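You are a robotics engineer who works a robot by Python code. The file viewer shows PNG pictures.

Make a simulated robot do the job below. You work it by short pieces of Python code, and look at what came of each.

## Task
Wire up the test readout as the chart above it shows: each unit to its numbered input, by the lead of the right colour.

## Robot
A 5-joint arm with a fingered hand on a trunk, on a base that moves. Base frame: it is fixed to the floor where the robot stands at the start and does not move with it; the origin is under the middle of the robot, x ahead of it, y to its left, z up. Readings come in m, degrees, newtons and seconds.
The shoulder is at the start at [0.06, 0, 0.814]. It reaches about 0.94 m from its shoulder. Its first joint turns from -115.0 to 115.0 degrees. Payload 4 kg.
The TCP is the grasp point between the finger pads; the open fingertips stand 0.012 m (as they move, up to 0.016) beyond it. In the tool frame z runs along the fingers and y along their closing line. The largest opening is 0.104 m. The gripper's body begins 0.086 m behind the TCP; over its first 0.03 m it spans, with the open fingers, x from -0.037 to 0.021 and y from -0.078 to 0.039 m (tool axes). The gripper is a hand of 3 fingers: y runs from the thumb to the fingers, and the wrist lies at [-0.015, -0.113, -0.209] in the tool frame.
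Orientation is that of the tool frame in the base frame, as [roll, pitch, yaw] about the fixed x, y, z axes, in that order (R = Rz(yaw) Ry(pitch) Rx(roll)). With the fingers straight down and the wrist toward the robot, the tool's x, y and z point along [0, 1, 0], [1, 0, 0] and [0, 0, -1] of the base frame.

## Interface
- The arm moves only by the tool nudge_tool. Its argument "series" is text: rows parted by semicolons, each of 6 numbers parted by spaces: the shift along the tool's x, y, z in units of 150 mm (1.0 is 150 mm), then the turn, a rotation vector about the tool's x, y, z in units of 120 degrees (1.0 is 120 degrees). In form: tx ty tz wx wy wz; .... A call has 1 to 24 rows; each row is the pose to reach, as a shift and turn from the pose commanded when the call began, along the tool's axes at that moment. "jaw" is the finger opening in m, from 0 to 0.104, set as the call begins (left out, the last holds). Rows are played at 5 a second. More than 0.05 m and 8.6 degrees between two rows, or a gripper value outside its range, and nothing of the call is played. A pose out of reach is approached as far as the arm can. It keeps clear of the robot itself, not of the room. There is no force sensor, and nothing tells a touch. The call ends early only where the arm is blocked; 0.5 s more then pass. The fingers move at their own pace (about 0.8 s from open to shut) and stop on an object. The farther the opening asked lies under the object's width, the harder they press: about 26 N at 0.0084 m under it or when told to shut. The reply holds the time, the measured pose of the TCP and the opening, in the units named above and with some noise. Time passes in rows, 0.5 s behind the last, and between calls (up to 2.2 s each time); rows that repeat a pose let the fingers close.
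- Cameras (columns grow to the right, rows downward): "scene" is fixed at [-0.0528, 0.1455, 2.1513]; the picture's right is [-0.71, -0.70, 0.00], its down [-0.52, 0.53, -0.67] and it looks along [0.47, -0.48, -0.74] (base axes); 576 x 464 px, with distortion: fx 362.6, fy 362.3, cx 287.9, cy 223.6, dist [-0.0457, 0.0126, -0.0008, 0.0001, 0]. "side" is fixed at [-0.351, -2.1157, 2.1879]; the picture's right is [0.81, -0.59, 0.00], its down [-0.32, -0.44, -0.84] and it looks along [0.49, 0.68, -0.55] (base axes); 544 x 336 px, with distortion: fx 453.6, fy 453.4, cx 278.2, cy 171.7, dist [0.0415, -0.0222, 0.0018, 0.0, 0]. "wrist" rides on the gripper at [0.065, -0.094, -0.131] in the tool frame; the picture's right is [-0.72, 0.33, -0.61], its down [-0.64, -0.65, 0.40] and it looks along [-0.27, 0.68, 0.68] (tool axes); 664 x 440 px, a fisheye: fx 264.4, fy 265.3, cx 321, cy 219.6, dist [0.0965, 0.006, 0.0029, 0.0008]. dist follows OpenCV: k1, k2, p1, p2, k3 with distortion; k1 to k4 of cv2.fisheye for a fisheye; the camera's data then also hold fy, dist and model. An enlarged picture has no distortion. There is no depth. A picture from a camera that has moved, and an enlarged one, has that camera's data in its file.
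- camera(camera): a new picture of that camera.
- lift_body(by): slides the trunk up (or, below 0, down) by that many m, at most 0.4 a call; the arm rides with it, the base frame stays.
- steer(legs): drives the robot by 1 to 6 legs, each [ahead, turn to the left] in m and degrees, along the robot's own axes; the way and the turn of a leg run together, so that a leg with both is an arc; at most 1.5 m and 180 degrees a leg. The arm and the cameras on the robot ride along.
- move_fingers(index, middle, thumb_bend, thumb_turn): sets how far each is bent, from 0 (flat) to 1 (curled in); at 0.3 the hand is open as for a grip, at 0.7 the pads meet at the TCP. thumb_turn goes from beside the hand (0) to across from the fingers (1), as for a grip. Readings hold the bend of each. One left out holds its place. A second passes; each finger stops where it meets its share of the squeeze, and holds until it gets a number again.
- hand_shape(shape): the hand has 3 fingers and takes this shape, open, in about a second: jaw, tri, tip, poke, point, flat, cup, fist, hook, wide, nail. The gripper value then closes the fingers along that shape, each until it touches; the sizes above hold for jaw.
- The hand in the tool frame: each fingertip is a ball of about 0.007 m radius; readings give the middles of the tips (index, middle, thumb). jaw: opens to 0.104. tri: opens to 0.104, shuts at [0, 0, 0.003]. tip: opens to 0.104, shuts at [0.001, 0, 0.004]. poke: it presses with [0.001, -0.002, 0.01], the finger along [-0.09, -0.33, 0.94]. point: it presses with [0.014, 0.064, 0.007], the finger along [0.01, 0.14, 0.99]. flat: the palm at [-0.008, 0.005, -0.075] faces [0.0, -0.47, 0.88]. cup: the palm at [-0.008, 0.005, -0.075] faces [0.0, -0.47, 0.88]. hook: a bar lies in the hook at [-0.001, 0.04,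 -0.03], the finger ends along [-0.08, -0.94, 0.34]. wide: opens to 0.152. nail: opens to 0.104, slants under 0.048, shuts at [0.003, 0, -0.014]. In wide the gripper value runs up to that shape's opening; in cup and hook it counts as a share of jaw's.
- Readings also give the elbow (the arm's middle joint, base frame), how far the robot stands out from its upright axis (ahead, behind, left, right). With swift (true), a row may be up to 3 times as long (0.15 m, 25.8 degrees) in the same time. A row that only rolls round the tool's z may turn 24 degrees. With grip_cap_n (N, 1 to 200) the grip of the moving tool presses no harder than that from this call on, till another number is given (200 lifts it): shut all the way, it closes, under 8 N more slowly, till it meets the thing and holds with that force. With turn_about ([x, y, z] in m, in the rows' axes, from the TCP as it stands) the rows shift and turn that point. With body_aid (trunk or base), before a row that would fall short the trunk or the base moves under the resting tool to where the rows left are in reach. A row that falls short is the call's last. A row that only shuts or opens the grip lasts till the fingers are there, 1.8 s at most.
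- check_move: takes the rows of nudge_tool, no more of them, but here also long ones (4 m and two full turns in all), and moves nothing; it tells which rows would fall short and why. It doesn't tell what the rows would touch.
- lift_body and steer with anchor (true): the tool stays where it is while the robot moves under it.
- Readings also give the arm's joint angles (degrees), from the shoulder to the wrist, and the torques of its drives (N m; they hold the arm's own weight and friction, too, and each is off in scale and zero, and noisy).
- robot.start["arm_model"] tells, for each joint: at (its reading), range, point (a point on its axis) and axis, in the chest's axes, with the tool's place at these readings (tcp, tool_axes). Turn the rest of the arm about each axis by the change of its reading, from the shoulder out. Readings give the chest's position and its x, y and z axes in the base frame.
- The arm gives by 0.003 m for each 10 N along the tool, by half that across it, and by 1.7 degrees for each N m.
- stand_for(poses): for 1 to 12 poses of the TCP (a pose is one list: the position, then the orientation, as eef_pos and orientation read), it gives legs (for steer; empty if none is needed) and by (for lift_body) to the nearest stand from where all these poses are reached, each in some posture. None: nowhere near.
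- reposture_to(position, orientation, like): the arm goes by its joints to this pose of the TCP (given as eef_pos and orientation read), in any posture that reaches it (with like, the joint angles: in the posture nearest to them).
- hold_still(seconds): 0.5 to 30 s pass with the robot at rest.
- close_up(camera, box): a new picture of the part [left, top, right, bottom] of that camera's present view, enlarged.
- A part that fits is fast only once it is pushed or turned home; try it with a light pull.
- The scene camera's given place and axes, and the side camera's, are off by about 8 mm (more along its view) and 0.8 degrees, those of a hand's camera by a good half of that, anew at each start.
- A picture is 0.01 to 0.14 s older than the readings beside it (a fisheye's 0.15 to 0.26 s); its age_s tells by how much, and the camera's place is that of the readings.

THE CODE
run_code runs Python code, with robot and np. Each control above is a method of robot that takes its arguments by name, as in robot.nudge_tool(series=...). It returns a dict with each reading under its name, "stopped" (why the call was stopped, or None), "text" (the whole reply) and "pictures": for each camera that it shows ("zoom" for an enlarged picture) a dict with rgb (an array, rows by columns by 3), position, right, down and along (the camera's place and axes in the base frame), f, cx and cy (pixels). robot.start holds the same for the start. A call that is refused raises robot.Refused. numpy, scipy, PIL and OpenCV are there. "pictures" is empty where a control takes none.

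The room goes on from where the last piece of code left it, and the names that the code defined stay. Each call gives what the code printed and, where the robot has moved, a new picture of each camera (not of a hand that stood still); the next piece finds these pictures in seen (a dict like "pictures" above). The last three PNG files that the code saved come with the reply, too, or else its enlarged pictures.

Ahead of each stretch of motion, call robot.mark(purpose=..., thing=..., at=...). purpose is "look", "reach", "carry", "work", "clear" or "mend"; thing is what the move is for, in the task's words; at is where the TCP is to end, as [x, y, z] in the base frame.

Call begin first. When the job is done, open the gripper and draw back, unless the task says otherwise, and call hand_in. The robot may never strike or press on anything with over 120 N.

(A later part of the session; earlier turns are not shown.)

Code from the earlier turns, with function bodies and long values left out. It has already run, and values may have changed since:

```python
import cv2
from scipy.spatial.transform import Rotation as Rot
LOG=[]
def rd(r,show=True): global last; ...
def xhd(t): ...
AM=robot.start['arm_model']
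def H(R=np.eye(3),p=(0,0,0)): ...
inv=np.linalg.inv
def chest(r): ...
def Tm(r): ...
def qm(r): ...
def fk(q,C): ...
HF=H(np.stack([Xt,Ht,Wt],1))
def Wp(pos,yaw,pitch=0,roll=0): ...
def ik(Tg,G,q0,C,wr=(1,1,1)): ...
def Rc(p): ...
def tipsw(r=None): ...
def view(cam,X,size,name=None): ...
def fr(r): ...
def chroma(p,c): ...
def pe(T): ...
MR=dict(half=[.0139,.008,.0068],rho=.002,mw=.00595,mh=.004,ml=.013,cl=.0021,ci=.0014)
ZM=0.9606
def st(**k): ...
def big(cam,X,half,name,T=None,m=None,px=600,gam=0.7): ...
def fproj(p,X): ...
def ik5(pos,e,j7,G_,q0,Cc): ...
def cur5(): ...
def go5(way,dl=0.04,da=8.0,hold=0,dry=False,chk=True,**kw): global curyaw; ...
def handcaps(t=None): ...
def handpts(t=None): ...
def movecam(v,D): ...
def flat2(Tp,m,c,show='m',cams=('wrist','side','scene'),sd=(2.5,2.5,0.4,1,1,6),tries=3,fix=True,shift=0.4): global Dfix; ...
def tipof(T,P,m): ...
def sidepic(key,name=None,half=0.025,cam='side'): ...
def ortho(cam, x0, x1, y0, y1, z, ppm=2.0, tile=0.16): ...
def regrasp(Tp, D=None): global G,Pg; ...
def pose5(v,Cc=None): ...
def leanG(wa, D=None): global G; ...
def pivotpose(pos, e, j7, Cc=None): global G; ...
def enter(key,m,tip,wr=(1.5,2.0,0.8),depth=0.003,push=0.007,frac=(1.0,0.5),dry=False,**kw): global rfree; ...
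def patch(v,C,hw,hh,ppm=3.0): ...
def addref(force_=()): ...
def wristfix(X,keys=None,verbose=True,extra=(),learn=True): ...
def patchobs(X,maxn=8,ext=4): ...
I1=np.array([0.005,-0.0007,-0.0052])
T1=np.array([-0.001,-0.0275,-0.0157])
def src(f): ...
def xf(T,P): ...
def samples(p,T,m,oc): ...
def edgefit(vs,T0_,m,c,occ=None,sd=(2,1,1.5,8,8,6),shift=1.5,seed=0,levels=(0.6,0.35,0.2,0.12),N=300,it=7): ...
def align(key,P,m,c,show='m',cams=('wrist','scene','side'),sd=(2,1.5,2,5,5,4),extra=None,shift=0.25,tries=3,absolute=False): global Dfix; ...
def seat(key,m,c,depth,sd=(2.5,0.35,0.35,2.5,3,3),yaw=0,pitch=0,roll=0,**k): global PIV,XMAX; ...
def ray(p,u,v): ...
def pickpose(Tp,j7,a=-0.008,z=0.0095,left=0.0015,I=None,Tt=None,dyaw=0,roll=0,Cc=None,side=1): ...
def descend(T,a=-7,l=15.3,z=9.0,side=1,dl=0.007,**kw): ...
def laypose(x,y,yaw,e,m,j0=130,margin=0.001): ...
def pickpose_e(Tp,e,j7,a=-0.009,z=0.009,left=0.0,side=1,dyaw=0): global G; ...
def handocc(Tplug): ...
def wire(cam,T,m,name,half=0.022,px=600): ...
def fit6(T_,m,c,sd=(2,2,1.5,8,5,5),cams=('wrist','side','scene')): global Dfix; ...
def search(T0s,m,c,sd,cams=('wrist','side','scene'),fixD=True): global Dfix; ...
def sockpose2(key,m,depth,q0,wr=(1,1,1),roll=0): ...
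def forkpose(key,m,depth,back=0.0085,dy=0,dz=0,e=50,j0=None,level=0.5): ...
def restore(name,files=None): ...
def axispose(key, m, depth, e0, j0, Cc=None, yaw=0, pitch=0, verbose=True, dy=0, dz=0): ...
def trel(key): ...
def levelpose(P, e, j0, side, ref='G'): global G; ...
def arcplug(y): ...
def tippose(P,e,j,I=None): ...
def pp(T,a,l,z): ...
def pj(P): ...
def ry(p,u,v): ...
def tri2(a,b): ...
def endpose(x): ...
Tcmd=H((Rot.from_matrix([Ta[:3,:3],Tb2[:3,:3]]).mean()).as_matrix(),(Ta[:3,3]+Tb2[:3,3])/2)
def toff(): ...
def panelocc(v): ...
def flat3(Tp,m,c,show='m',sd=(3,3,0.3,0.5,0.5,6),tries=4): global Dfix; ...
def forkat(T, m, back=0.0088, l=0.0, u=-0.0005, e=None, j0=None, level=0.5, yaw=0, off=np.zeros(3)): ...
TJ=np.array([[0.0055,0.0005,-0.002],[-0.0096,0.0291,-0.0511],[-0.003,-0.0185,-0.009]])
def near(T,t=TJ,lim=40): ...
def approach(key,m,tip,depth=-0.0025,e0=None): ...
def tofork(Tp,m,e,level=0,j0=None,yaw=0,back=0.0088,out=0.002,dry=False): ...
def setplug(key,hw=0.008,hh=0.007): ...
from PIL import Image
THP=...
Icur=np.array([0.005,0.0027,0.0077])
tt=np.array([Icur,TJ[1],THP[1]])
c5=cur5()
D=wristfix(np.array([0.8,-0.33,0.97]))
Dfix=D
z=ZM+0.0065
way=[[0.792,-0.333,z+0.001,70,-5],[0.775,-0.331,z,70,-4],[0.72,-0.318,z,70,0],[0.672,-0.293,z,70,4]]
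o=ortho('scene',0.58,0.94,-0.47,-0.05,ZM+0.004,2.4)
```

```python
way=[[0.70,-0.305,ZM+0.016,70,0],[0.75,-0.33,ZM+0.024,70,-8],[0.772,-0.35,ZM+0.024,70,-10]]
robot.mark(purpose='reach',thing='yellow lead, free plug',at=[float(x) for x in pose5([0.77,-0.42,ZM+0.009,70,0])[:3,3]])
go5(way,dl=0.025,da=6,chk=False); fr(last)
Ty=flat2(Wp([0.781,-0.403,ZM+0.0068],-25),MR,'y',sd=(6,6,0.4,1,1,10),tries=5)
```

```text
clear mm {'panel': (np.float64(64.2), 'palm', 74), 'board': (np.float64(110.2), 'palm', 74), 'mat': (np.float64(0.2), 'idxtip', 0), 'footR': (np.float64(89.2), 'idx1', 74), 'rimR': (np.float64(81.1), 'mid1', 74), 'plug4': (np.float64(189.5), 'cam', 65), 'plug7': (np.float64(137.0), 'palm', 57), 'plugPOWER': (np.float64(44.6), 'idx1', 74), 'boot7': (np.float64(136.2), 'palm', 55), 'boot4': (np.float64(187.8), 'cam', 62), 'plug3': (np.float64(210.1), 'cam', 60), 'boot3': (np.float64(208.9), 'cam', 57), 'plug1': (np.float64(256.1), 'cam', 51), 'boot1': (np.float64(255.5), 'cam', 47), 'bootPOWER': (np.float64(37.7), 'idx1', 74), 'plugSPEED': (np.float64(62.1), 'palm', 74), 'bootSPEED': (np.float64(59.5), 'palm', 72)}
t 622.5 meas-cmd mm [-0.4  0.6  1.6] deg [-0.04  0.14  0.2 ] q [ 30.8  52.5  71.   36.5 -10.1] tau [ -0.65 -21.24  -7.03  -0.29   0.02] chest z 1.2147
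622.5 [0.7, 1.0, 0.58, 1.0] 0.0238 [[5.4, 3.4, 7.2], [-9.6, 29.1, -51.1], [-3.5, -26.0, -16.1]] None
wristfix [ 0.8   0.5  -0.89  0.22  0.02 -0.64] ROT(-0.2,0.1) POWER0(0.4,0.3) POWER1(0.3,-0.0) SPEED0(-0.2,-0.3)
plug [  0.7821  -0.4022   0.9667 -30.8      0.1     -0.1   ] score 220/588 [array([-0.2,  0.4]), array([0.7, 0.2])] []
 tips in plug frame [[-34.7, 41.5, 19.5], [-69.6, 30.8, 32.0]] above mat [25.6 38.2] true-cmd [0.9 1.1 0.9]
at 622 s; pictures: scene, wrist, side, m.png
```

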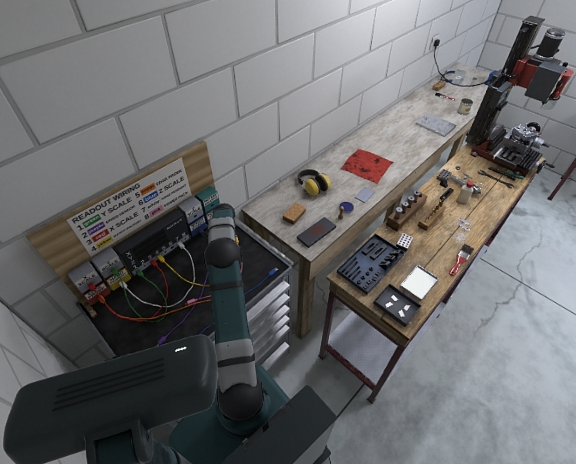

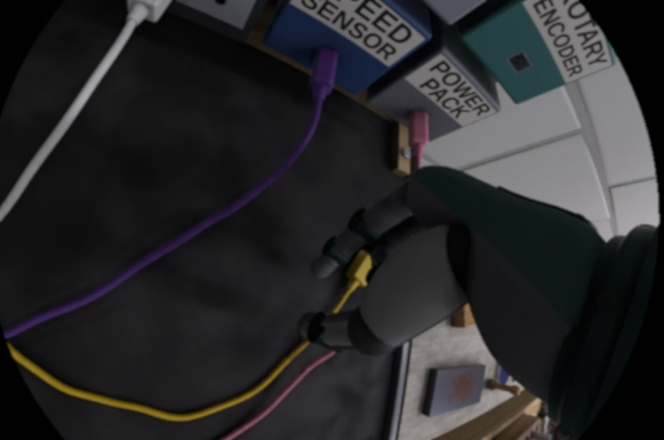

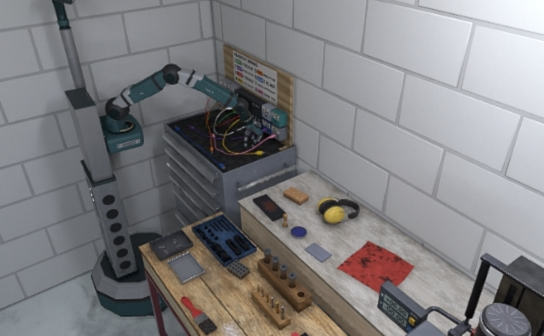

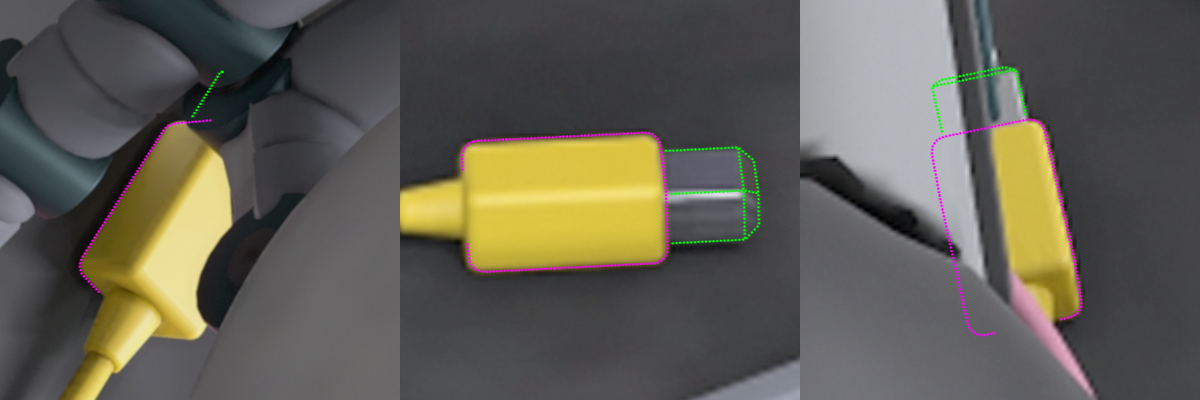

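```python
C=Ty[:3,3]-0.137*Ty[:3,0]; print(C)
Gp,vl=levelpose(pp(arcplug(1),-5,-14.5,9),49,85,-1,'I'); G=Gp; print(np.round(vl,4),pe(pose5(vl)@G),near(pose5(vl),np.array([I1,TJ[1],T1]),30))
T03=np.array([-0.002,-0.049,-0.0345]); tt=np.array([I1,TJ[1],T03]); Ic=I1.copy()
wayS=[tippose([0.772,-0.365,ZM+0.024],70,10),tippose(pp(Ty,-1,-19,22),70,22),tippose(pp(Ty,-2,-18.5,9.5),70,28),tippose(pp(arcplug(-24),-3,-14.5,9),67,42),tippose(pp(arcplug(-15),-4,-14.5,9),61,61),tippose(pp(arcplug(-6),-4.5,-14.5,9),54,76),vl]
for v in wayS:
    T=pose5(v); print(np.round(v[3:]),np.round(xf(T@HF,tt[[0,2]])-[0,0,ZM],3).tolist(),near(T,tt,15))
```

```text
[ 0.6644 -0.3321  0.967 ]
[ 0.7975 -0.3293  0.9696 49.     76.5167] [ 0.7975 -0.3293  0.9696 -3.3    -0.     -0.    ] {'mat': (0.8, 'mid1')}
[70. 10.] [[0.772, -0.365, 0.024], [0.729, -0.33, 0.035]] {}
[70. 22.] [[0.771, -0.418, 0.022], [0.738, -0.373, 0.033]] {'rimR': (12.9, 'idx2')}
[70. 28.] [[0.771, -0.417, 0.01], [0.742, -0.369, 0.021]] {'mat': (2.5, 'idxtip'), 'rimR': (-0.7, 'mid1')}
[67. 42.] [[0.781, -0.4, 0.009], [0.762, -0.347, 0.02]] {'mat': (2.0, 'idxtip'), 'rimR': (10.4, 'mid1')}
[61. 61.] [[0.789, -0.38, 0.009], [0.783, -0.325, 0.02]] {'mat': (2.0, 'idxtip')}
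[54. 76.] [[0.795, -0.36, 0.009], [0.797, -0.305, 0.022]] {'mat': (1.7, 'mid1')}
[49. 77.] [[0.797, -0.344, 0.009], [0.797, -0.288, 0.019]] {'mat': (0.8, 'mid1')}
at 622 s; pictures: none, as the robot has not moved
```

```python
for e in (58,64,70):
    for j in (0,10,20,30,40):
        v=tippose(pp(Ty,-2,-18.5,9.5),e,j); T=pose5(v); print(e,j,np.round(xf(T@HF,tt[[2]])-[0,0,ZM],3).tolist(),np.round(xf(inv(Ty),xf(T@HF,tt[[2]]))*1000).tolist(),near(T,tt,15))
Pg=H(p=[0.006,0,-0.003])
for e in (47,49,52,55):
    Gp,v=levelpose(pp(arcplug(1),-5,-14.5,9),e,85,-1,'I'); G=Gp; print(e,pe(pose5(v)@G)); sockpose2('ROT',MR,0.004,[28,45,75,20,77])
```

```text
58 0 [[0.723, -0.386, 0.009]] [[-59.0, -16.0, 3.0]] {'mat': (0.8, 'thumbtip'), 'rimR': (11.3, 'mid1')}
58 10 [[0.729, -0.378, 0.008]] [[-58.0, -7.0, 2.0]] {'mat': (0.5, 'thumbtip'), 'rimR': (8.7, 'mid1')}
58 20 [[0.736, -0.372, 0.009]] [[-55.0, 2.0, 3.0]] {'mat': (1.0, 'thumbtip'), 'rimR': (6.1, 'mid1')}
58 30 [[0.743, -0.368, 0.01]] [[-51.0, 10.0, 4.0]] {'mat': (2.3, 'thumbtip'), 'rimR': (3.3, 'mid1')}
58 40 [[0.751, -0.364, 0.012]] [[-47.0, 17.0, 6.0]] {'mat': (2.5, 'idxtip'), 'rimR': (0.3, 'mid1')}
64 0 [[0.724, -0.386, 0.015]] [[-59.0, -16.0, 8.0]] {'mat': (2.5, 'idxtip'), 'rimR': (7.8, 'mid1')}
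64 10 [[0.729, -0.379, 0.014]] [[-58.0, -7.0, 8.0]] {'mat': (2.5, 'idxtip'), 'rimR': (5.6, 'mid1')}
64 20 [[0.736, -0.373, 0.015]] [[-55.0, 2.0, 9.0]] {'mat': (2.5, 'idxtip'), 'rimR': (3.5, 'mid1')}
64 30 [[0.743, -0.368, 0.016]] [[-51.0, 10.0, 10.0]] {'mat': (2.5, 'idxtip'), 'rimR': (1.1, 'mid1')}
64 40 [[0.751, -0.364, 0.018]] [[-46.0, 17.0, 12.0]] {'mat': (2.5, 'idxtip'), 'rimR': (-1.3, 'mid1')}
70 0 [[0.724, -0.386, 0.021]] [[-58.0, -16.0, 14.0]] {'mat': (2.5, 'idxtip'), 'rimR': (4.1, 'mid1')}
70 10 [[0.73, -0.379, 0.02]] [[-57.0, -7.0, 14.0]] {'mat': (2.5, 'idxtip'), 'rimR': (2.3, 'mid1')}
70 20 [[0.736, -0.373, 0.021]] [[-54.0, 2.0, 15.0]] {'mat': (2.5, 'idxtip'), 'rimR': (0.8, 'mid1')}
70 30 [[0.744, -0.368, 0.022]] [[-50.0, 9.0, 15.0]] {'mat': (2.5, 'idxtip'), 'rimR': (-1.0, 'mid1')}
70 40 [[0.752, -0.365, 0.023]] [[-45.0, 16.0, 17.0]] {'mat': (2.5, 'idxtip'), 'rimR': (-3.1, 'mid1')}
47 [ 0.7978 -0.3293  0.9696 -4.6    -0.     -0.    ]
[ 0.864  -0.3882  1.114  47.1205 74.5903] q [32.  46.8 72.8 17.5 74.6] plug [ 0.8699 -0.3886  1.1109 -2.5     1.5    -2.1   ] {'panel': (16.3, 'idxtip'), 'board': (62.3, 'idxtip'), 'plugPOWER': (63.6, 'idxtip'), 'bootPOWER': (68.2, 'idxtip')} (np.float64(7.3), 'idxtip', 0)
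49 [ 0.7975 -0.3293  0.9696 -3.3    -0.     -0.    ]
[ 0.864  -0.3887  1.1138 49.066  73.5931] q [32.  47.6 70.5 21.  73.6] plug [ 0.8699 -0.3889  1.1107 -1.7     1.1    -1.6   ] {'panel': (16.3, 'idxtip'), 'board': (62.3, 'idxtip'), 'plugPOWER': (63.1, 'idxtip'), 'bootPOWER': (67.6, 'idxtip')} (np.float64(7.3), 'idxtip', 0)
52 [ 0.7968 -0.3293  0.9696 -0.8    -0.     -0.    ]
[ 0.8639 -0.3894  1.1134 52.0096 72.1397] q [32.  49.  66.6 26.4 72.1] plug [ 0.8699 -0.3895  1.1104 -0.6     0.4    -0.6   ] {'panel': (16.4, 'idxtip'), 'board': (62.4, 'idxtip'), 'plugPOWER': (62.1, 'idxtip'), 'bootPOWER': (66.7, 'idxtip')} (np.float64(7.4), 'idxtip', 0)
55 [ 0.796  -0.3293  0.9696  2.2    -0.     -0.    ]
[ 0.8639 -0.3901  1.1129 55.0092 70.734 ] q [32.1 50.7 62.3 32.1 70.7] plug [ 0.8699 -0.39    1.11    0.5    -0.4     0.6   ] {'panel': (16.4, 'idxtip'), 'board': (62.4, 'idxtip'), 'plugPOWER': (61.1, 'idxtip'), 'bootPOWER': (65.7, 'idxtip')} (np.float64(7.4), 'idxtip', 0)
at 622 s; pictures: none, as the robot has not moved
```

```python
Gp,vl=levelpose(pp(arcplug(0),-5.5,-14.5,9),52,80,-1,'I'); G=Gp
st(index=0.753,thumb_bend=0.3)
print(xhd(last['fingertips'])[0]*1000)
go5([tippose([0.776,-0.385,ZM+0.023],67,2),tippose(pp(Ty,0,-19.5,21),65,8)],dl=0.015,da=5,chk=False); fr(last)
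Ty=flat2(Ty,MR,'y',sd=(2,2,0.4,1,1,4),tries=2)
q=big('side',np.array([0.765,-0.40,0.985]),0.08,'b1')
```

```text
623.8 [0.75, 1.0, 0.34, 1.0] 0.0408 [[6.7, -1.7, -4.7], [-9.6, 29.1, -51.1], [-8.2, -47.4, -34.2]] None
    [ -0.44 -21.82  -7.13  -0.36   0.06]
[ 6.7    -1.7292 -4.684 ]
clear mm {'panel': (np.float64(61.8), 'palm', 13), 'board': (np.float64(107.8), 'palm', 13), 'mat': (np.float64(13.2), 'idxtip', 49), 'footR': (np.float64(64.3), 'idx1', 36), 'rimR': (np.float64(16.6), 'idx2', 49), 'plug4': (np.float64(190.0), 'cam', 4), 'plug7': (np.float64(136.0), 'cam', 17), 'plugPOWER': (np.float64(37.5), 'idx1', 17), 'boot7': (np.float64(133.4), 'cam', 15), 'boot4': (np.float64(189.4), 'cam', 3), 'plug3': (np.float64(212.6), 'cam', 2), 'boot3': (np.float64(212.6), 'cam', 1), 'plug1': (np.float64(262.5), 'cam', 0), 'boot1': (np.float64(263.4), 'cam', 0), 'bootPOWER': (np.float64(28.4), 'idx1', 18), 'plugSPEED': (np.float64(62.1), 'palm', 0), 'bootSPEED': (np.float64(59.6), 'palm', 0)}
t 625.6 meas-cmd mm [0.6 1.  1.8] deg [-0.14 -0.03  0.12] q [36.2 58.7 62.6 33.6  7.9] tau [ -0.04 -22.63  -7.33  -0.59   0.03] chest z 1.2147
625.6 [0.75, 1.0, 0.33, 1.0] 0.0409 [[6.7, -1.7, -4.7], [-9.6, 29.1, -51.1], [-8.2, -47.4, -34.2]] None
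wristfix [ 0.33  1.73 -0.79 -0.1   0.11  0.13] POWER0(-0.1,0.0)
plug [  0.7762  -0.4035   0.9673 -35.4      0.4     -0.2   ] score 22/415 [array([-0.2, -0.5])] []
 tips in plug frame [[4.4, -10.4, 14.5], [-51.5, -13.4, 20.9]] above mat [21.2 28. ] true-cmd [0.9 2.7 1. ]
at 626 s; pictures: scene, wrist, side, m.png, b1.png
```

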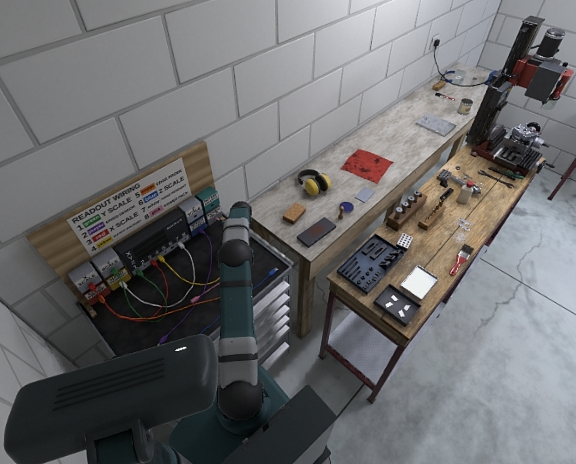

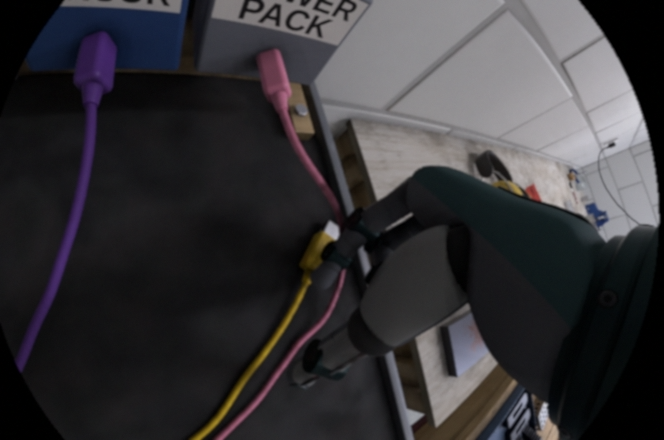

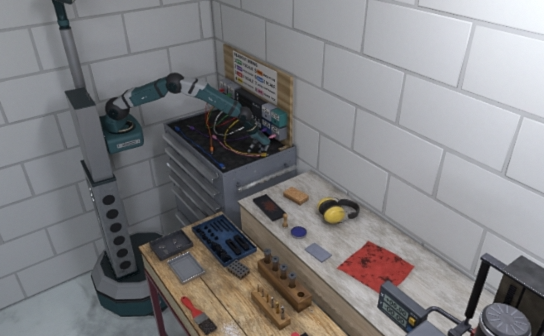

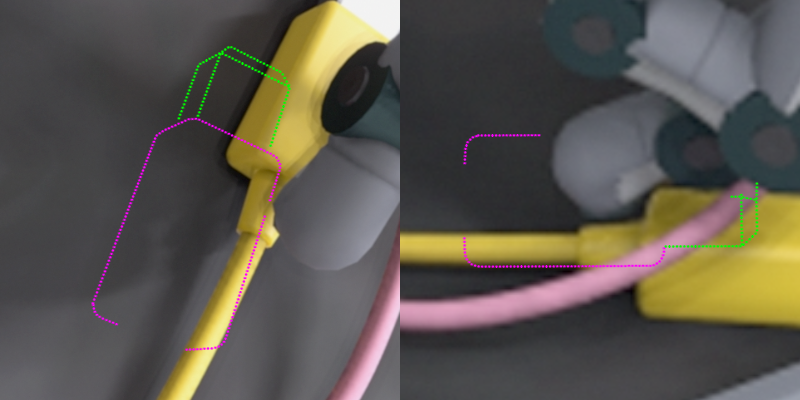

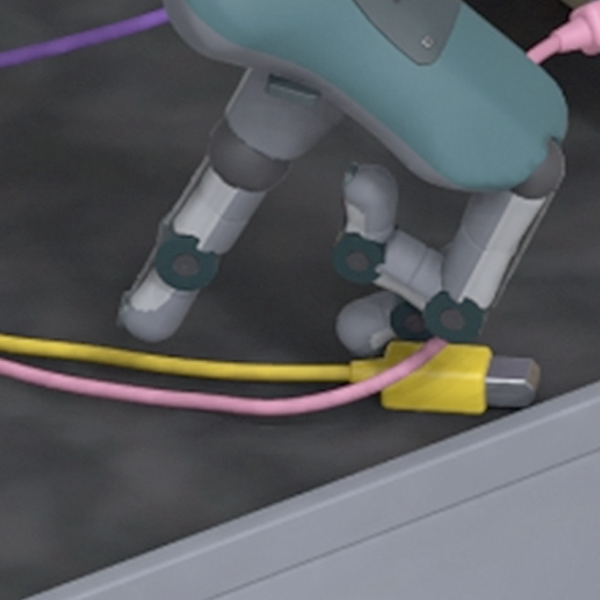

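```python
Ty=flat2(Wp([0.801,-0.418,ZM+0.0068],-33),MR,'y',sd=(6,6,0.4,1,1,8),tries=5)
q=big('wrist',np.array([0.79,-0.42,0.975]),0.06,'b1')
o=ortho('wrist',0.66,0.88,-0.47,-0.30,ZM+0.005,4,tile=0.12); Image.fromarray(o).save('o.png')
for e in (55,60,65):
    for j in (-45,-30,-15,0):
        v=tippose(pp(Ty,-6,-17.5,9.5),e,j); T=pose5(v); print(e,j,np.round(xf(T@HF,tt[[0,2]])-[0,0,ZM],3).tolist(),np.round(xf(inv(Ty),xf(T@HF,tt[[2]]))*1000).tolist(),near(T,tt,25))
```

```text
wristfix [ 0.35  1.82 -0.8  -0.11  0.09  0.1 ] POWER0(-0.1,0.0)
plug [  0.79    -0.4288   0.9669 -43.4     -0.5     -0.4   ] score 208/428 [array([-0.5,  0.7])] []
 tips in plug frame [[-21.5, -0.7, 15.1], [-76.3, -11.6, 22.1]] above mat [21.2 27.9] true-cmd [0.9 2.7 1. ]
55 -45 [[0.774, -0.437, 0.009], [0.717, -0.442, 0.017]] [[-44.0, -60.0, 10.0]] {'mat': (2.5, 'idxtip'), 'rimR': (5.2, 'thumbtip')}
55 -30 [[0.774, -0.437, 0.009], [0.717, -0.429, 0.012]] [[-52.0, -50.0, 5.0]] {'mat': (2.5, 'idxtip'), 'rimR': (8.4, 'idx2')}
55 -15 [[0.774, -0.437, 0.009], [0.721, -0.417, 0.008]] [[-59.0, -39.0, 2.0]] {'mat': (-0.2, 'thumbtip'), 'rimR': (4.1, 'idx2')}
55 0 [[0.774, -0.437, 0.009], [0.727, -0.405, 0.006]] [[-62.0, -26.0, -0.0]] {'mat': (-2.2, 'thumbtip'), 'rimR': (0.2, 'idx2')}
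60 -45 [[0.774, -0.437, 0.009], [0.718, -0.442, 0.02]] [[-43.0, -59.0, 14.0]] {'mat': (2.5, 'idxtip'), 'rimR': (5.3, 'thumbtip'), 'bootPOWER': (22.5, 'palm')}
60 -30 [[0.774, -0.437, 0.009], [0.718, -0.43, 0.016]] [[-52.0, -50.0, 9.0]] {'mat': (2.5, 'idxtip'), 'rimR': (8.1, 'idx2')}
60 -15 [[0.774, -0.437, 0.009], [0.721, -0.417, 0.012]] [[-59.0, -39.0, 6.0]] {'mat': (2.5, 'idxtip'), 'rimR': (2.9, 'idx2')}
60 0 [[0.774, -0.437, 0.009], [0.727, -0.405, 0.011]] [[-62.0, -26.0, 5.0]] {'mat': (2.5, 'idxtip'), 'rimR': (-1.4, 'idx2')}
65 -45 [[0.774, -0.437, 0.009], [0.719, -0.443, 0.024]] [[-42.0, -59.0, 17.0]] {'mat': (2.5, 'idxtip'), 'rimR': (6.2, 'thumbtip'), 'bootPOWER': (20.2, 'palm')}
65 -30 [[0.774, -0.437, 0.009], [0.718, -0.43, 0.02]] [[-51.0, -50.0, 14.0]] {'mat': (2.5, 'idxtip'), 'rimR': (7.3, 'mid1')}
65 -15 [[0.774, -0.437, 0.009], [0.721, -0.417, 0.017]] [[-58.0, -39.0, 11.0]] {'mat': (2.5, 'idxtip'), 'rimR': (1.8, 'idx2')}
65 0 [[0.774, -0.437, 0.009], [0.727, -0.405, 0.016]] [[-62.0, -26.0, 10.0]] {'mat': (2.5, 'idxtip'), 'rimR': (-2.8, 'idx2')}
at 626 s; pictures: m.png, b1.png, o.png
```

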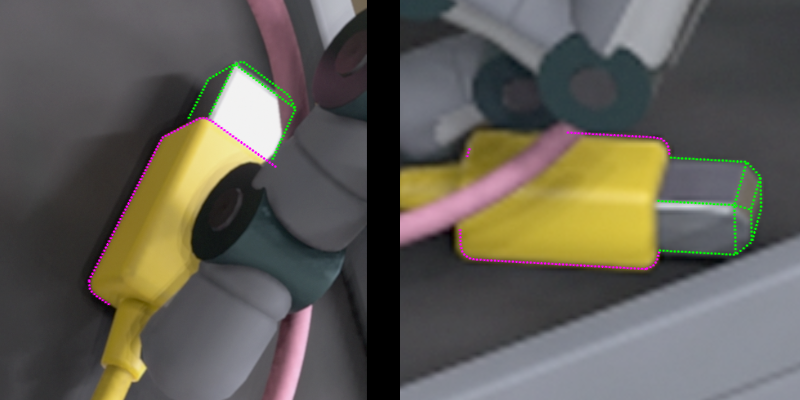

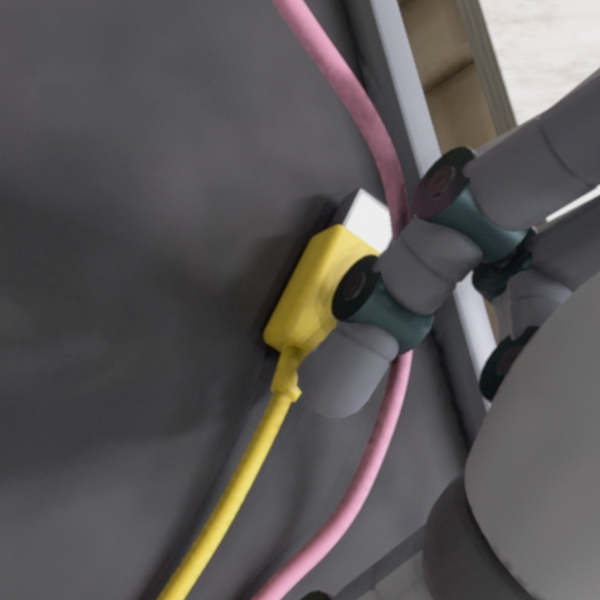

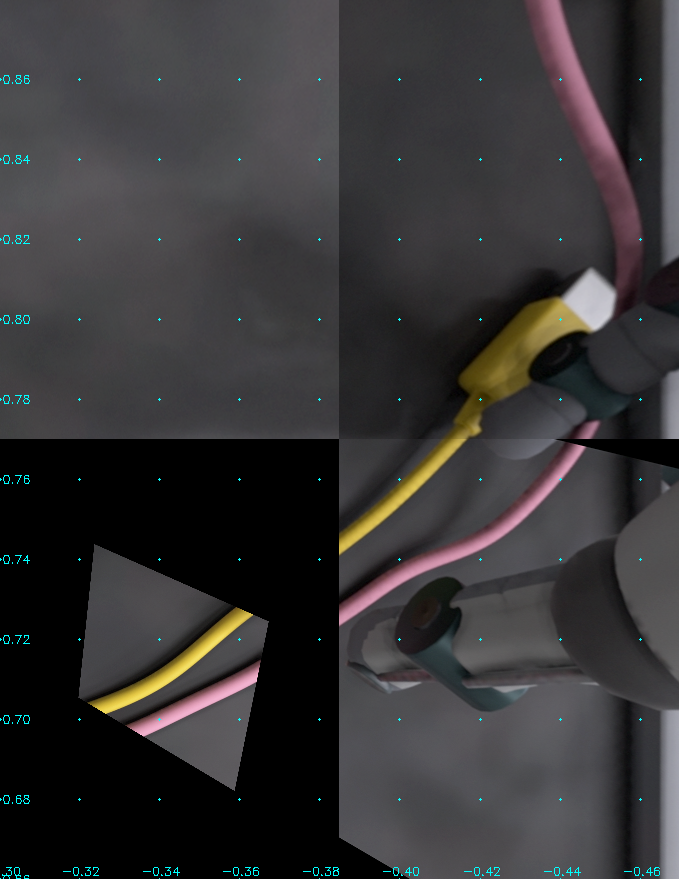

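```python
def cablemask(v,c,thr=22):
    from scipy.ndimage import distance_transform_edt as edt
    m=chroma(v,c)>thr; return edt(m)-edt(~m)
def cable3(c,xs,yr,zr,cams=('wrist','side'),cen=None,size=0.16,D=None,step=0.001):
    D=Dfix if D is None else D; vs=[]
    for cm in cams:
        v=view(cm,cen,size)
        if v is None: continue
        if cm=='wrist': v=movecam(v,D)
        v['R']=Rc(v); v['dm']=cablemask(v,c); v['s']=((cen-v['position'])@v['along'])/v['f']*1000; vs.append(v)
    out=[]
    for x in xs:
        Y,Zz=np.meshgrid(np.arange(*yr,step),np.arange(*zr,step),indexing='ij'); P_=np.stack([np.full(Y.shape,x),Y,Zz],-1); S=[]
        for v in vs:
            uv=fproj(v,P_).astype(np.float32); S.append(cv2.remap(v['dm'].astype(np.float32),uv[...,0],uv[...,1],cv2.INTER_LINEAR,borderValue=-99)*v['s'])
        S=np.min(S,0)+0.1*np.sum(S,0); i=np.unravel_index(S.argmax(),S.shape); out.append([x,Y[i],Zz[i]-ZM,S[i]])
    print(c,np.round(out,3).tolist()); return np.array(out)
cable3('k',np.arange(0.72,0.85,0.01),(-0.46,-0.35),(ZM,ZM+0.08),cen=np.array([0.78,-0.415,0.98]))
cable3('y',np.arange(0.72,0.78,0.01),(-0.46,-0.33),(ZM,ZM+0.02),cen=np.array([0.76,-0.40,0.97]))
W=handcaps(); Th=Dfix@Tm(last)@HF
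print({k:np.round(xf(Th,np.array(W[k][:2]))-[0,0,ZM],3).tolist() for k in ('idxtip','idx2','idx1','mid1','thumbtip')})
```

```text
k [[0.72, -0.377, 0.001, 2.47], [0.73, -0.39, 0.002, 2.585], [0.74, -0.406, 0.004, 2.404], [0.75, -0.422, 0.008, 2.455], [0.76, -0.43, 0.012, 2.236], [0.77, -0.435, 0.016, 2.089], [0.78, -0.423, 0.007, -1.978], [0.79, -0.427, 0.0, 2.408], [0.8, -0.433, 0.01, 2.817], [0.81, -0.432, 0.008, -6.39], [0.82, -0.429, 0.009, -15.58], [0.83, -0.402, 0.075, -9.679], [0.84, -0.397, 0.071, -2.959]]
y [[0.72, -0.352, 0.002, 3.056], [0.73, -0.364, 0.002, 2.748], [0.74, -0.379, 0.003, 2.662], [0.75, -0.391, 0.003, 2.661], [0.76, -0.402, 0.004, 2.663], [0.77, -0.411, 0.005, 2.594], [0.78, -0.42, 0.0, 2.645]]
{'idxtip': [[0.774, -0.414, 0.021], [0.784, -0.428, 0.026]], 'idx2': [[0.784, -0.428, 0.026], [0.796, -0.443, 0.042]], 'idx1': [[0.796, -0.443, 0.042], [0.804, -0.454, 0.087]], 'mid1': [[0.782, -0.451, 0.042], [0.79, -0.467, 0.086]], 'thumbtip': [[0.727, -0.385, 0.028], [0.729, -0.385, 0.05]]}
at 626 s; pictures: 8217_zoom.png, 8219_zoom.png, 8221_zoom.png
```

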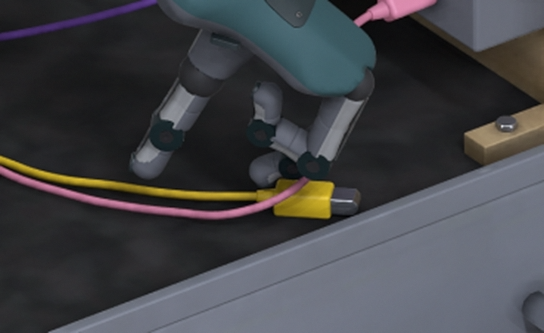

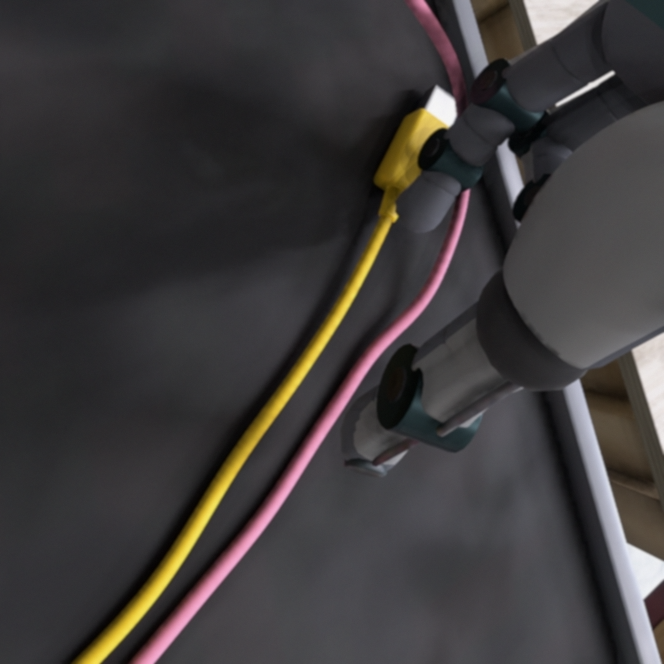

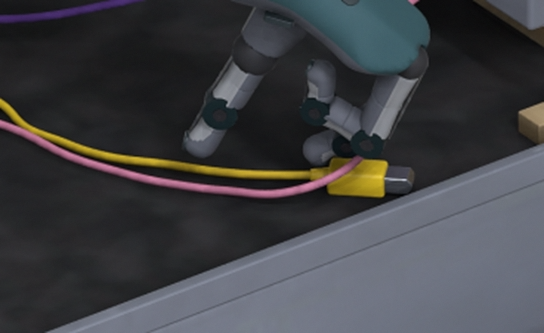

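```python
def plugclear(T,Tp,m,t,skip=()):
    P_,R_,N_=handpts(t); W=xf(inv(Tp)@T@HF,P_); h=np.array(m['half'])-0.002; e=np.abs(W)-h
    dd=np.linalg.norm(np.maximum(e,0),axis=1)-0.002-R_; out={}
    for d,n in zip(dd,N_): out[n]=min(out.get(n,9),d)
    return {k:round(float(v)*1000,1) for k,v in out.items() if v<0.012 and k not in skip}
Ic=np.array([0.0062,-0.0017,-0.0047])
TA=np.array([0.045,0.01,-0.05]); ta=np.array([Ic,TJ[1],TA])
for e in (35,42,50):
    for j in (-20,-10,0,10):
        v=tippose(pp(Ty,-7,-16.5,9.0),e,j); T=pose5(v); W=handcaps(ta); q,er=ik5(v[:3],e,j,G,qm(last),chest(last))
        print(e,j,np.round(xf(T@HF,np.array([W['idx2'][0],W['idx2'][1]]))-[0,0,ZM],3).tolist(),near(T,ta,25),plugclear(T,Ty,MR,ta),np.round(q))
```

```text
35 -20 [[0.774, -0.435, 0.009], [0.774, -0.433, 0.01]] {'mat': (-14.4, 'palm'), 'rimR': (-0.7, 'palm')} {'thumbtip': -5.1, 'thumb2': -5.9, 'thumb1': -9.6, 'thumb0': -14.6, 'idxtip': 0.7, 'idx2': -1.4, 'idx1': -5.8, 'midtip': -1.4, 'mid2': -0.5, 'mid1': -4.6, 'palm': -25.2, 'cam': -13.3, 'wrist': -2.7} [ 35.  53.  89. -17. -20.]
35 -10 [[0.774, -0.435, 0.009], [0.774, -0.434, 0.01]] {'mat': (-13.6, 'palm'), 'rimR': (-1.2, 'palm')} {'thumbtip': -4.8, 'thumb2': -5.6, 'thumb1': -9.4, 'thumb0': -14.3, 'idxtip': 0.8, 'idx2': -1.3, 'idx1': -5.5, 'midtip': -1.3, 'mid2': -0.5, 'mid1': -4.5, 'palm': -24.3, 'cam': -11.8, 'wrist': -1.4} [ 36.  53.  89. -17. -10.]
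35 0 [[0.774, -0.435, 0.01], [0.775, -0.434, 0.011]] {'mat': (-12.8, 'palm'), 'rimR': (-1.9, 'palm')} {'thumbtip': -4.3, 'thumb2': -5.1, 'thumb1': -8.8, 'thumb0': -13.6, 'idxtip': 0.8, 'idx2': -1.2, 'idx1': -5.0, 'midtip': -1.2, 'mid2': -0.4, 'mid1': -4.1, 'palm': -23.2, 'cam': -10.3, 'wrist': -0.2} [ 36.  53.  89. -17.   0.]
35 10 [[0.774, -0.435, 0.01], [0.775, -0.434, 0.011]] {'mat': (-12.0, 'palm'), 'rimR': (-2.7, 'palm')} {'thumbtip': -3.6, 'thumb2': -4.4, 'thumb1': -8.1, 'thumb0': -12.8, 'idxtip': 0.9, 'idx2': -1.0, 'idx1': -4.2, 'midtip': -0.9, 'mid2': -0.3, 'mid1': -3.6, 'palm': -22.0, 'cam': -8.8, 'wrist': 1.0} [ 37.  53.  90. -18.  10.]
42 -20 [[0.774, -0.435, 0.009], [0.774, -0.433, 0.01]] {'mat': (-14.1, 'palm'), 'rimR': (-0.9, 'palm')} {'thumbtip': -5.1, 'thumb2': -5.9, 'thumb1': -9.6, 'thumb0': -14.6, 'idxtip': 0.7, 'idx2': -1.4, 'idx1': -5.8, 'midtip': -1.4, 'mid2': -0.5, 'mid1': -4.6, 'palm': -25.0, 'cam': -12.8, 'wrist': -2.3} [ 35.  53.  84.  -5. -20.]
42 -10 [[0.774, -0.435, 0.009], [0.775, -0.434, 0.011]] {'mat': (-13.4, 'palm'), 'rimR': (-1.5, 'palm')} {'thumbtip': -4.8, 'thumb2': -5.6, 'thumb1': -9.3, 'thumb0': -14.2, 'idxtip': 0.8, 'idx2': -1.3, 'idx1': -5.5, 'midtip': -1.3, 'mid2': -0.5, 'mid1': -4.5, 'palm': -24.1, 'cam': -11.4, 'wrist': -1.1} [ 36.  53.  84.  -5. -10.]
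42 0 [[0.774, -0.435, 0.01], [0.775, -0.434, 0.011]] {'mat': (-12.6, 'palm'), 'rimR': (-2.2, 'palm')} {'thumbtip': -4.3, 'thumb2': -5.1, 'thumb1': -8.8, 'thumb0': -13.6, 'idxtip': 0.8, 'idx2': -1.2, 'idx1': -4.9, 'midtip': -1.2, 'mid2': -0.4, 'mid1': -4.1, 'palm': -23.0, 'cam': -10.0, 'wrist': -0.0} [36. 53. 84. -5.  0.]
42 10 [[0.774, -0.435, 0.01], [0.775, -0.434, 0.011]] {'mat': (-12.0, 'palm'), 'rimR': (-3.1, 'palm')} {'thumbtip': -3.6, 'thumb2': -4.4, 'thumb1': -8.1, 'thumb0': -12.8, 'idxtip': 0.9, 'idx2': -1.0, 'idx1': -4.2, 'midtip': -0.9, 'mid2': -0.3, 'mid1': -3.6, 'palm': -21.9, 'cam': -8.7, 'wrist': 1.1} [37. 53. 85. -6. 10.]
50 -20 [[0.774, -0.435, 0.009], [0.775, -0.434, 0.01]] {'mat': (-13.8, 'palm'), 'rimR': (-1.2, 'palm')} {'thumbtip': -5.1, 'thumb2': -5.9, 'thumb1': -9.6, 'thumb0': -14.5, 'idxtip': 0.7, 'idx2': -1.4, 'idx1': -5.8, 'midtip': -1.4, 'mid2': -0.5, 'mid1': -4.6, 'palm': -24.7, 'cam': -12.3, 'wrist': -1.9} [ 35.  55.  76.   9. -20.]
50 -10 [[0.774, -0.435, 0.01], [0.775, -0.434, 0.011]] {'mat': (-13.2, 'palm'), 'rimR': (-1.8, 'palm')} {'thumbtip': -4.8, 'thumb2': -5.6, 'thumb1': -9.3, 'thumb0': -14.2, 'idxtip': 0.8, 'idx2': -1.4, 'idx1': -5.5, 'midtip': -1.3, 'mid2': -0.5, 'mid1': -4.5, 'palm': -23.9, 'cam': -11.1, 'wrist': -0.9} [ 36.  55.  77.   9. -10.]
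50 0 [[0.774, -0.435, 0.01], [0.775, -0.434, 0.011]] {'mat': (-12.5, 'palm'), 'rimR': (-2.6, 'palm')} {'thumbtip': -4.3, 'thumb2': -5.1, 'thumb1': -8.8, 'thumb0': -13.6, 'idxtip': 0.8, 'idx2': -1.2, 'idx1': -4.9, 'midtip': -1.2, 'mid2': -0.4, 'mid1': -4.1, 'palm': -22.9, 'cam': -9.9, 'wrist': 0.0} [36. 55. 77.  8.  0.]
50 10 [[0.774, -0.436, 0.01], [0.775, -0.435, 0.011]] {'mat': (-12.0, 'palm'), 'rimR': (-3.5, 'palm')} {'thumbtip': -3.6, 'thumb2': -4.4, 'thumb1': -8.1, 'thumb0': -12.8, 'idxtip': 0.9, 'idx2': -1.0, 'idx1': -4.2, 'midtip': -0.9, 'mid2': -0.3, 'mid1': -3.6, 'palm': -21.9, 'cam': -8.7, 'wrist': 1.0} [37. 55. 78.  8. 10.]
at 626 s; pictures: none, as the robot has not moved
```

```python
from scipy.linalg import polar
A_=np.array(AM['tool_axes'])
for cand in (A_,A_.T):
    TA=polar(cand)[0]; E=inv(fk(qm(last),chest(last)))@Tm(last); print(np.round(E[:3,3]*1000,1),np.round(np.degrees(Rot.from_matrix(E[:3,:3]).magnitude()),2))
    if np.degrees(Rot.from_matrix(E[:3,:3]).magnitude())<3: break
q,er,_=ik(Tcmd@G,G,qm(last),chest(last)); print(q,er,_)
import types
used=set()
for n,f in list(globals().items()):
    if isinstance(f,types.FunctionType) and f.__globals__ is globals():
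        def names(co):
            s=set(co.co_names)
            for c in co.co_consts:
                if isinstance(c,types.CodeType): s|=names(c)
            return s
        used|={x for x in names(f.__code__) if x in globals() and not callable(globals()[x]) and not isinstance(globals()[x],types.ModuleType)}
print(sorted(used))
```

```text
[0.5 0.9 0.6] 55.21
[0.7 0.2 1. ] 0.05
[36.2383 59.0701 62.3522 33.5763  8.0012] [-0. -0. -0.] [-0.0018 -0.007   0.0018]
['AM', 'AT', 'AX', 'BASE', 'BIAS', 'BOXES', 'C', 'CAL', 'Dfix', 'FEAT', 'FIX', 'FORCEK', 'FORK', 'G', 'HF', 'HUE', 'Ht', 'I1', 'Ic', 'JI', 'LOG', 'OBS', 'PIV', 'PLUGGED', 'PREF', 'PT', 'Pg', 'REF', 'RG', 'SD', 'SG', 'SHR', 'SK', 'SOCK', 'SPH', 'STOPS', 'T', 'T0', 'T1', 'TA', 'TF', 'Tcmd', 'Th', 'Wt', 'XMAX', 'Xt', 'Z', 'ZM', 'b', 'curyaw', 'last', 'p', 'r_', 'rfree', 'robot', 'roll', 'x']
at 626 s; pictures: none, as the robot has not moved
```

```python
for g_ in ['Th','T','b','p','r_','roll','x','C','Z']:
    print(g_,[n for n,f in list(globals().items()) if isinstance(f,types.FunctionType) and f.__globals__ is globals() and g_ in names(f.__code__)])
TASIDE=np.array([0.045,0.01,-0.05]); ta=np.array([Ic,TJ[1],TASIDE])
for e in (35,42,50):
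    for j in (-20,-10,0,10):
        v=tippose(pp(Ty,-7,-16.5,9.0),e,j); T=pose5(v); W=handcaps(ta); q,er=ik5(v[:3],e,j,G,qm(last),chest(last))
        print(e,j,np.round(xf(T@HF,np.array([W['idx2'][0],W['idx2'][1]]))-[0,0,ZM],3).tolist(),near(T,ta,25),plugclear(T,Ty,MR,ta),np.round(q))
```

```text
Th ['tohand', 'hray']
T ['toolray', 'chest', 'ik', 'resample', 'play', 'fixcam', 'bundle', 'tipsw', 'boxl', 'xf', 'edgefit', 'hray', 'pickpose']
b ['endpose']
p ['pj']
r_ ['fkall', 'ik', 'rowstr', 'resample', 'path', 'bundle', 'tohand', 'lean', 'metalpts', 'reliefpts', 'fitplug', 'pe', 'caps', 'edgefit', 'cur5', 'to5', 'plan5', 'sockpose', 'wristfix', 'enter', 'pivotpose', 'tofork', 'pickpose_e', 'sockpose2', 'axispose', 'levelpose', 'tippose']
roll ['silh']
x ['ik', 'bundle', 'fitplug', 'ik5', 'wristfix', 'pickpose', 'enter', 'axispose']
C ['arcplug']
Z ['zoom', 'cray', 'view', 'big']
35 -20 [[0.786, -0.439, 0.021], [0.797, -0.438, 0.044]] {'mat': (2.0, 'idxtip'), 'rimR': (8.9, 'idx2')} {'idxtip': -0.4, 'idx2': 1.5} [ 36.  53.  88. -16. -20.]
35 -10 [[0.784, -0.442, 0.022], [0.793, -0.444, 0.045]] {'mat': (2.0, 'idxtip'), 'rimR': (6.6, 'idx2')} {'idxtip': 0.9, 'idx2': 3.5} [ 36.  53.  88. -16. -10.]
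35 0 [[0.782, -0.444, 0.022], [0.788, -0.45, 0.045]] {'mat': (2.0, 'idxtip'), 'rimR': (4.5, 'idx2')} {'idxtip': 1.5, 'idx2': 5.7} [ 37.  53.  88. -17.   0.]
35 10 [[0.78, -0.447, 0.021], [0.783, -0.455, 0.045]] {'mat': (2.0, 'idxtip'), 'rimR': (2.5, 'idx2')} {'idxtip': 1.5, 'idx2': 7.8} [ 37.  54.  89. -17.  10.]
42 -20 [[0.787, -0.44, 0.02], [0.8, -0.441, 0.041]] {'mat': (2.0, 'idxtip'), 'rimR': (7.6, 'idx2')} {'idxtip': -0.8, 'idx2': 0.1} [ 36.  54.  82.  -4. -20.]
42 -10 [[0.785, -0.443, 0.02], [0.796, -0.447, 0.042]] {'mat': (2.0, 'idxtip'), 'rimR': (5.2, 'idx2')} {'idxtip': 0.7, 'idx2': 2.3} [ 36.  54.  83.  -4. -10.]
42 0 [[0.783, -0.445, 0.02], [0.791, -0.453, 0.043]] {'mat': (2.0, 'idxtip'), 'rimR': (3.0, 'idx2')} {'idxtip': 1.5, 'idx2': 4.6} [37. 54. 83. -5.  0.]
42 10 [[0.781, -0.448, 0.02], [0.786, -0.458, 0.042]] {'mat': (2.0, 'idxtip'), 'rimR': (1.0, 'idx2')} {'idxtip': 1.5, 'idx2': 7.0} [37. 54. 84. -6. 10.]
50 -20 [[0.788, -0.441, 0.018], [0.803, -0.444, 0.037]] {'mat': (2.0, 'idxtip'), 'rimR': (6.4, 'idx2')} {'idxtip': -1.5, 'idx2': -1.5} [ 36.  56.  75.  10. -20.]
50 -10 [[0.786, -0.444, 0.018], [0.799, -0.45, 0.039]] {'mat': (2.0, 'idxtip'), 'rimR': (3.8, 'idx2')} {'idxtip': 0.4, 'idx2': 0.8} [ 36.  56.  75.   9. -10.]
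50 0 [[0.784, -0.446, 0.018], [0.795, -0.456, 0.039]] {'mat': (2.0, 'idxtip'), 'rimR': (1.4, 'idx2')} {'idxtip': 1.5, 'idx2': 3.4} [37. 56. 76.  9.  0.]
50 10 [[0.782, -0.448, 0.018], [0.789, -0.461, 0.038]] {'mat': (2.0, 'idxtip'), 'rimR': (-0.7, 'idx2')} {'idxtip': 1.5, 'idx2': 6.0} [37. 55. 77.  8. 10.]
at 626 s; pictures: none, as the robot has not moved
```

```python
st(thumb_turn=0.1,thumb_bend=0.3)
tcur=xhd(last['fingertips']); off=toff(); print(off*1000)
offz=np.array([off[0],off[1],0.0005])
wayL=[tippose(np.array([0.766,-0.419,ZM+0.018])-offz,56,2),tippose(np.array([0.7645,-0.425,ZM+0.0125])-offz,47,-3),tippose(pp(Ty,-7,-17,9.3)-offz,40,-6)]
for v in wayL:
    T=H(p=offz)@pose5(v); print(np.round(xf(T@HF,tcur[[0,2]])-[0,0,ZM],3).tolist(),near(T,tcur,25),plugclear(T,Ty,MR,tcur))
```

```text
626.8 [0.75, 1.0, 0.33, 0.81] 0.0462 [[6.7, -1.7, -4.7], [-9.6, 29.1, -51.1], [27.8, -48.0, -37.4]] None
    [ -0.16 -22.86  -7.39  -0.52   0.06]
[0.8308 2.8116 1.1274]
[[0.766, -0.419, 0.018], [0.739, -0.365, 0.02]] {'mat': (11.0, 'idxtip'), 'rimR': (18.6, 'idx2')} {'idxtip': 3.1, 'idx2': 5.6}
[[0.765, -0.425, 0.012], [0.735, -0.373, 0.004]] {'mat': (-3.9, 'thumbtip'), 'rimR': (14.2, 'idx2')} {'idxtip': 1.6, 'idx2': 4.5}
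[[0.773, -0.436, 0.009], [0.742, -0.387, -0.007]] {'mat': (-14.7, 'thumbtip'), 'rimR': (4.4, 'idx2')} {'idxtip': 1.3, 'idx2': 4.1}
at 627 s; pictures: scene, wrist, side
```

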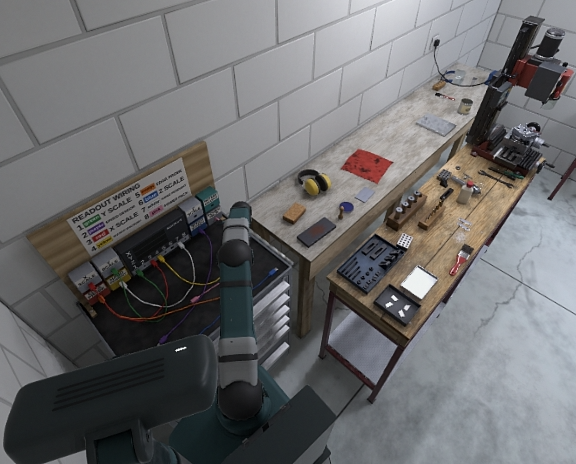

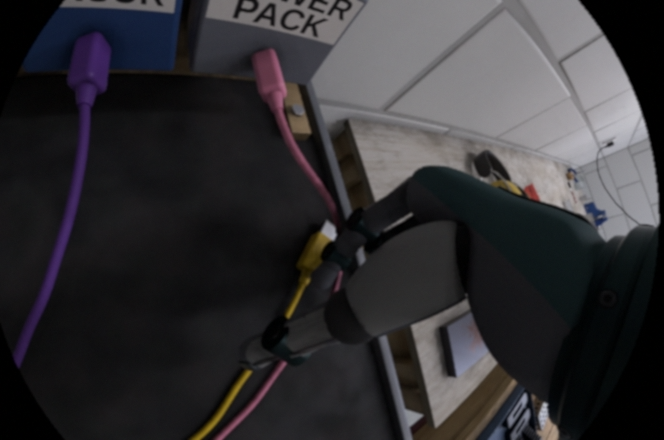

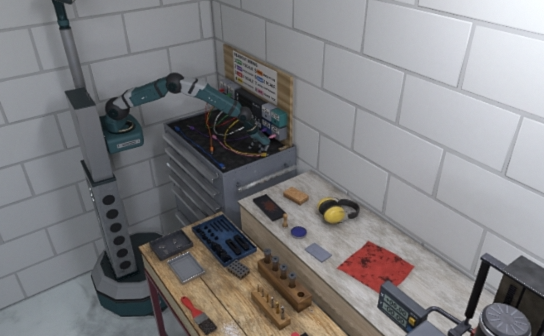

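```python
r=robot.camera(camera='side'); print({k:r[k] for k in r if k not in ('pictures','text')})
q=big('side',np.array([0.75,-0.40,1.01]),0.08,'b1')
print([ (l['time_s'],l['bend'],np.round(xhd(l['fingertips'])[2]*1000).tolist()) for l in LOG if 'bend' in l and l['bend'][3]<0.97][:40])
```

```text
{'stopped': None, 'taken': ''}
[(1.3, [0.71, 0.68, 0.52, 0.8], [32.0, -28.0, -21.0]), (2.6, [0.72, 0.72, 0.75, 0.61], [52.0, 9.0, -7.0]), (3.9, [0.78, 0.87, 0.79, 0.83], [33.0, -0.0, -4.0]), (9.9, [0.78, 1.0, 0.78, 0.83], [33.0, -0.0, -4.0]), (15.4, [0.78, 1.0, 0.78, 0.83], [33.0, -0.0, -4.0]), (20.4, [0.78, 1.0, 0.78, 0.83], [33.0, -0.0, -4.0]), (22.4, [0.78, 1.0, 0.78, 0.83], [33.0, -0.0, -4.0]), (23.7, [0.74, 1.0, 0.74, 0.75], [38.0, -2.0, -5.0]), (26.0, [0.74, 1.0, 0.77, 0.68], [50.0, 3.0, -9.0]), (26.9, [0.75, 1.0, 0.8, 0.68], [48.0, 6.0, -7.0]), (28.2, [0.75, 1.0, 0.8, 0.68], [48.0, 6.0, -7.0]), (29.9, [0.75, 1.0, 0.8, 0.68], [48.0, 6.0, -7.0]), (30.5, [0.75, 1.0, 0.8, 0.68], [48.0, 6.0, -7.0]), (31.8, [0.76, 1.0, 0.76, 0.83], [31.0, -4.0, -6.0]), (32.4, [0.74, 1.0, 0.73, 0.82], [33.0, 1.0, -4.0]), (34.6, [0.75, 1.0, 0.8, 0.82], [35.0, 6.0, -3.0]), (35.5, [0.75, 1.0, 0.73, 0.87], [25.0, -3.0, -3.0]), (36.5, [0.75, 1.0, 0.73, 0.86], [25.0, -3.0, -3.0]), (37.8, [0.74, 1.0, 0.72, 0.72], [42.0, -1.0, -7.0]), (39.3, [0.74, 1.0, 0.78, 0.7], [48.0, 0.0, -8.0]), (40.4, [0.74, 1.0, 0.78, 0.7], [48.0, 0.0, -8.0]), (41.5, [0.73, 1.0, 0.67, 0.86], [29.0, -10.0, -8.0]), (42.1, [0.74, 1.0, 0.67, 0.85], [29.0, -7.0, -7.0]), (43.0, [0.74, 1.0, 0.71, 0.77], [36.0, -1.0, -4.0]), (44.0, [0.74, 1.0, 0.79, 0.72], [44.0, 8.0, -3.0]), (45.0, [0.74, 1.0, 0.79, 0.75], [39.0, -2.0, -5.0]), (46.3, [0.74, 1.0, 0.71, 0.78], [36.0, -4.0, -6.0]), (47.8, [0.74, 1.0, 0.75, 0.79], [34.0, -1.0, -4.0]),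 (48.6, [0.75, 1.0, 0.77, 0.75], [39.0, 1.0, -5.0]), (50.2, [0.75, 1.0, 0.79, 0.76], [40.0, 2.0, -5.0]), (51.5, [0.75, 1.0, 0.75, 0.8], [35.0, -2.0, -5.0]), (52.7, [0.75, 1.0, 0.75, 0.77], [39.0, -5.0, -7.0]), (53.9, [0.75, 1.0, 0.8, 0.77], [40.0, 2.0, -5.0]), (54.6, [0.75, 1.0, 0.81, 0.76], [41.0, 2.0, -6.0]), (55.8, [0.75, 1.0, 0.73, 0.79], [35.0, -0.0, -5.0]), (56.3, [0.75, 1.0, 0.81, 0.81], [37.0, 6.0, -4.0]), (57.2, [0.74, 1.0, 0.7, 0.79], [38.0, -1.0, -9.0]), (58.2, [0.75, 1.0, 0.8, 0.78], [40.0, 2.0, -5.0]), (59.0, [0.75, 1.0, 0.8, 0.77], [39.0, 1.0, -5.0]), (60.1, [0.75, 1.0, 0.8, 0.77], [39.0, 1.0, -5.0])]
at 627 s; pictures: b1.png
```

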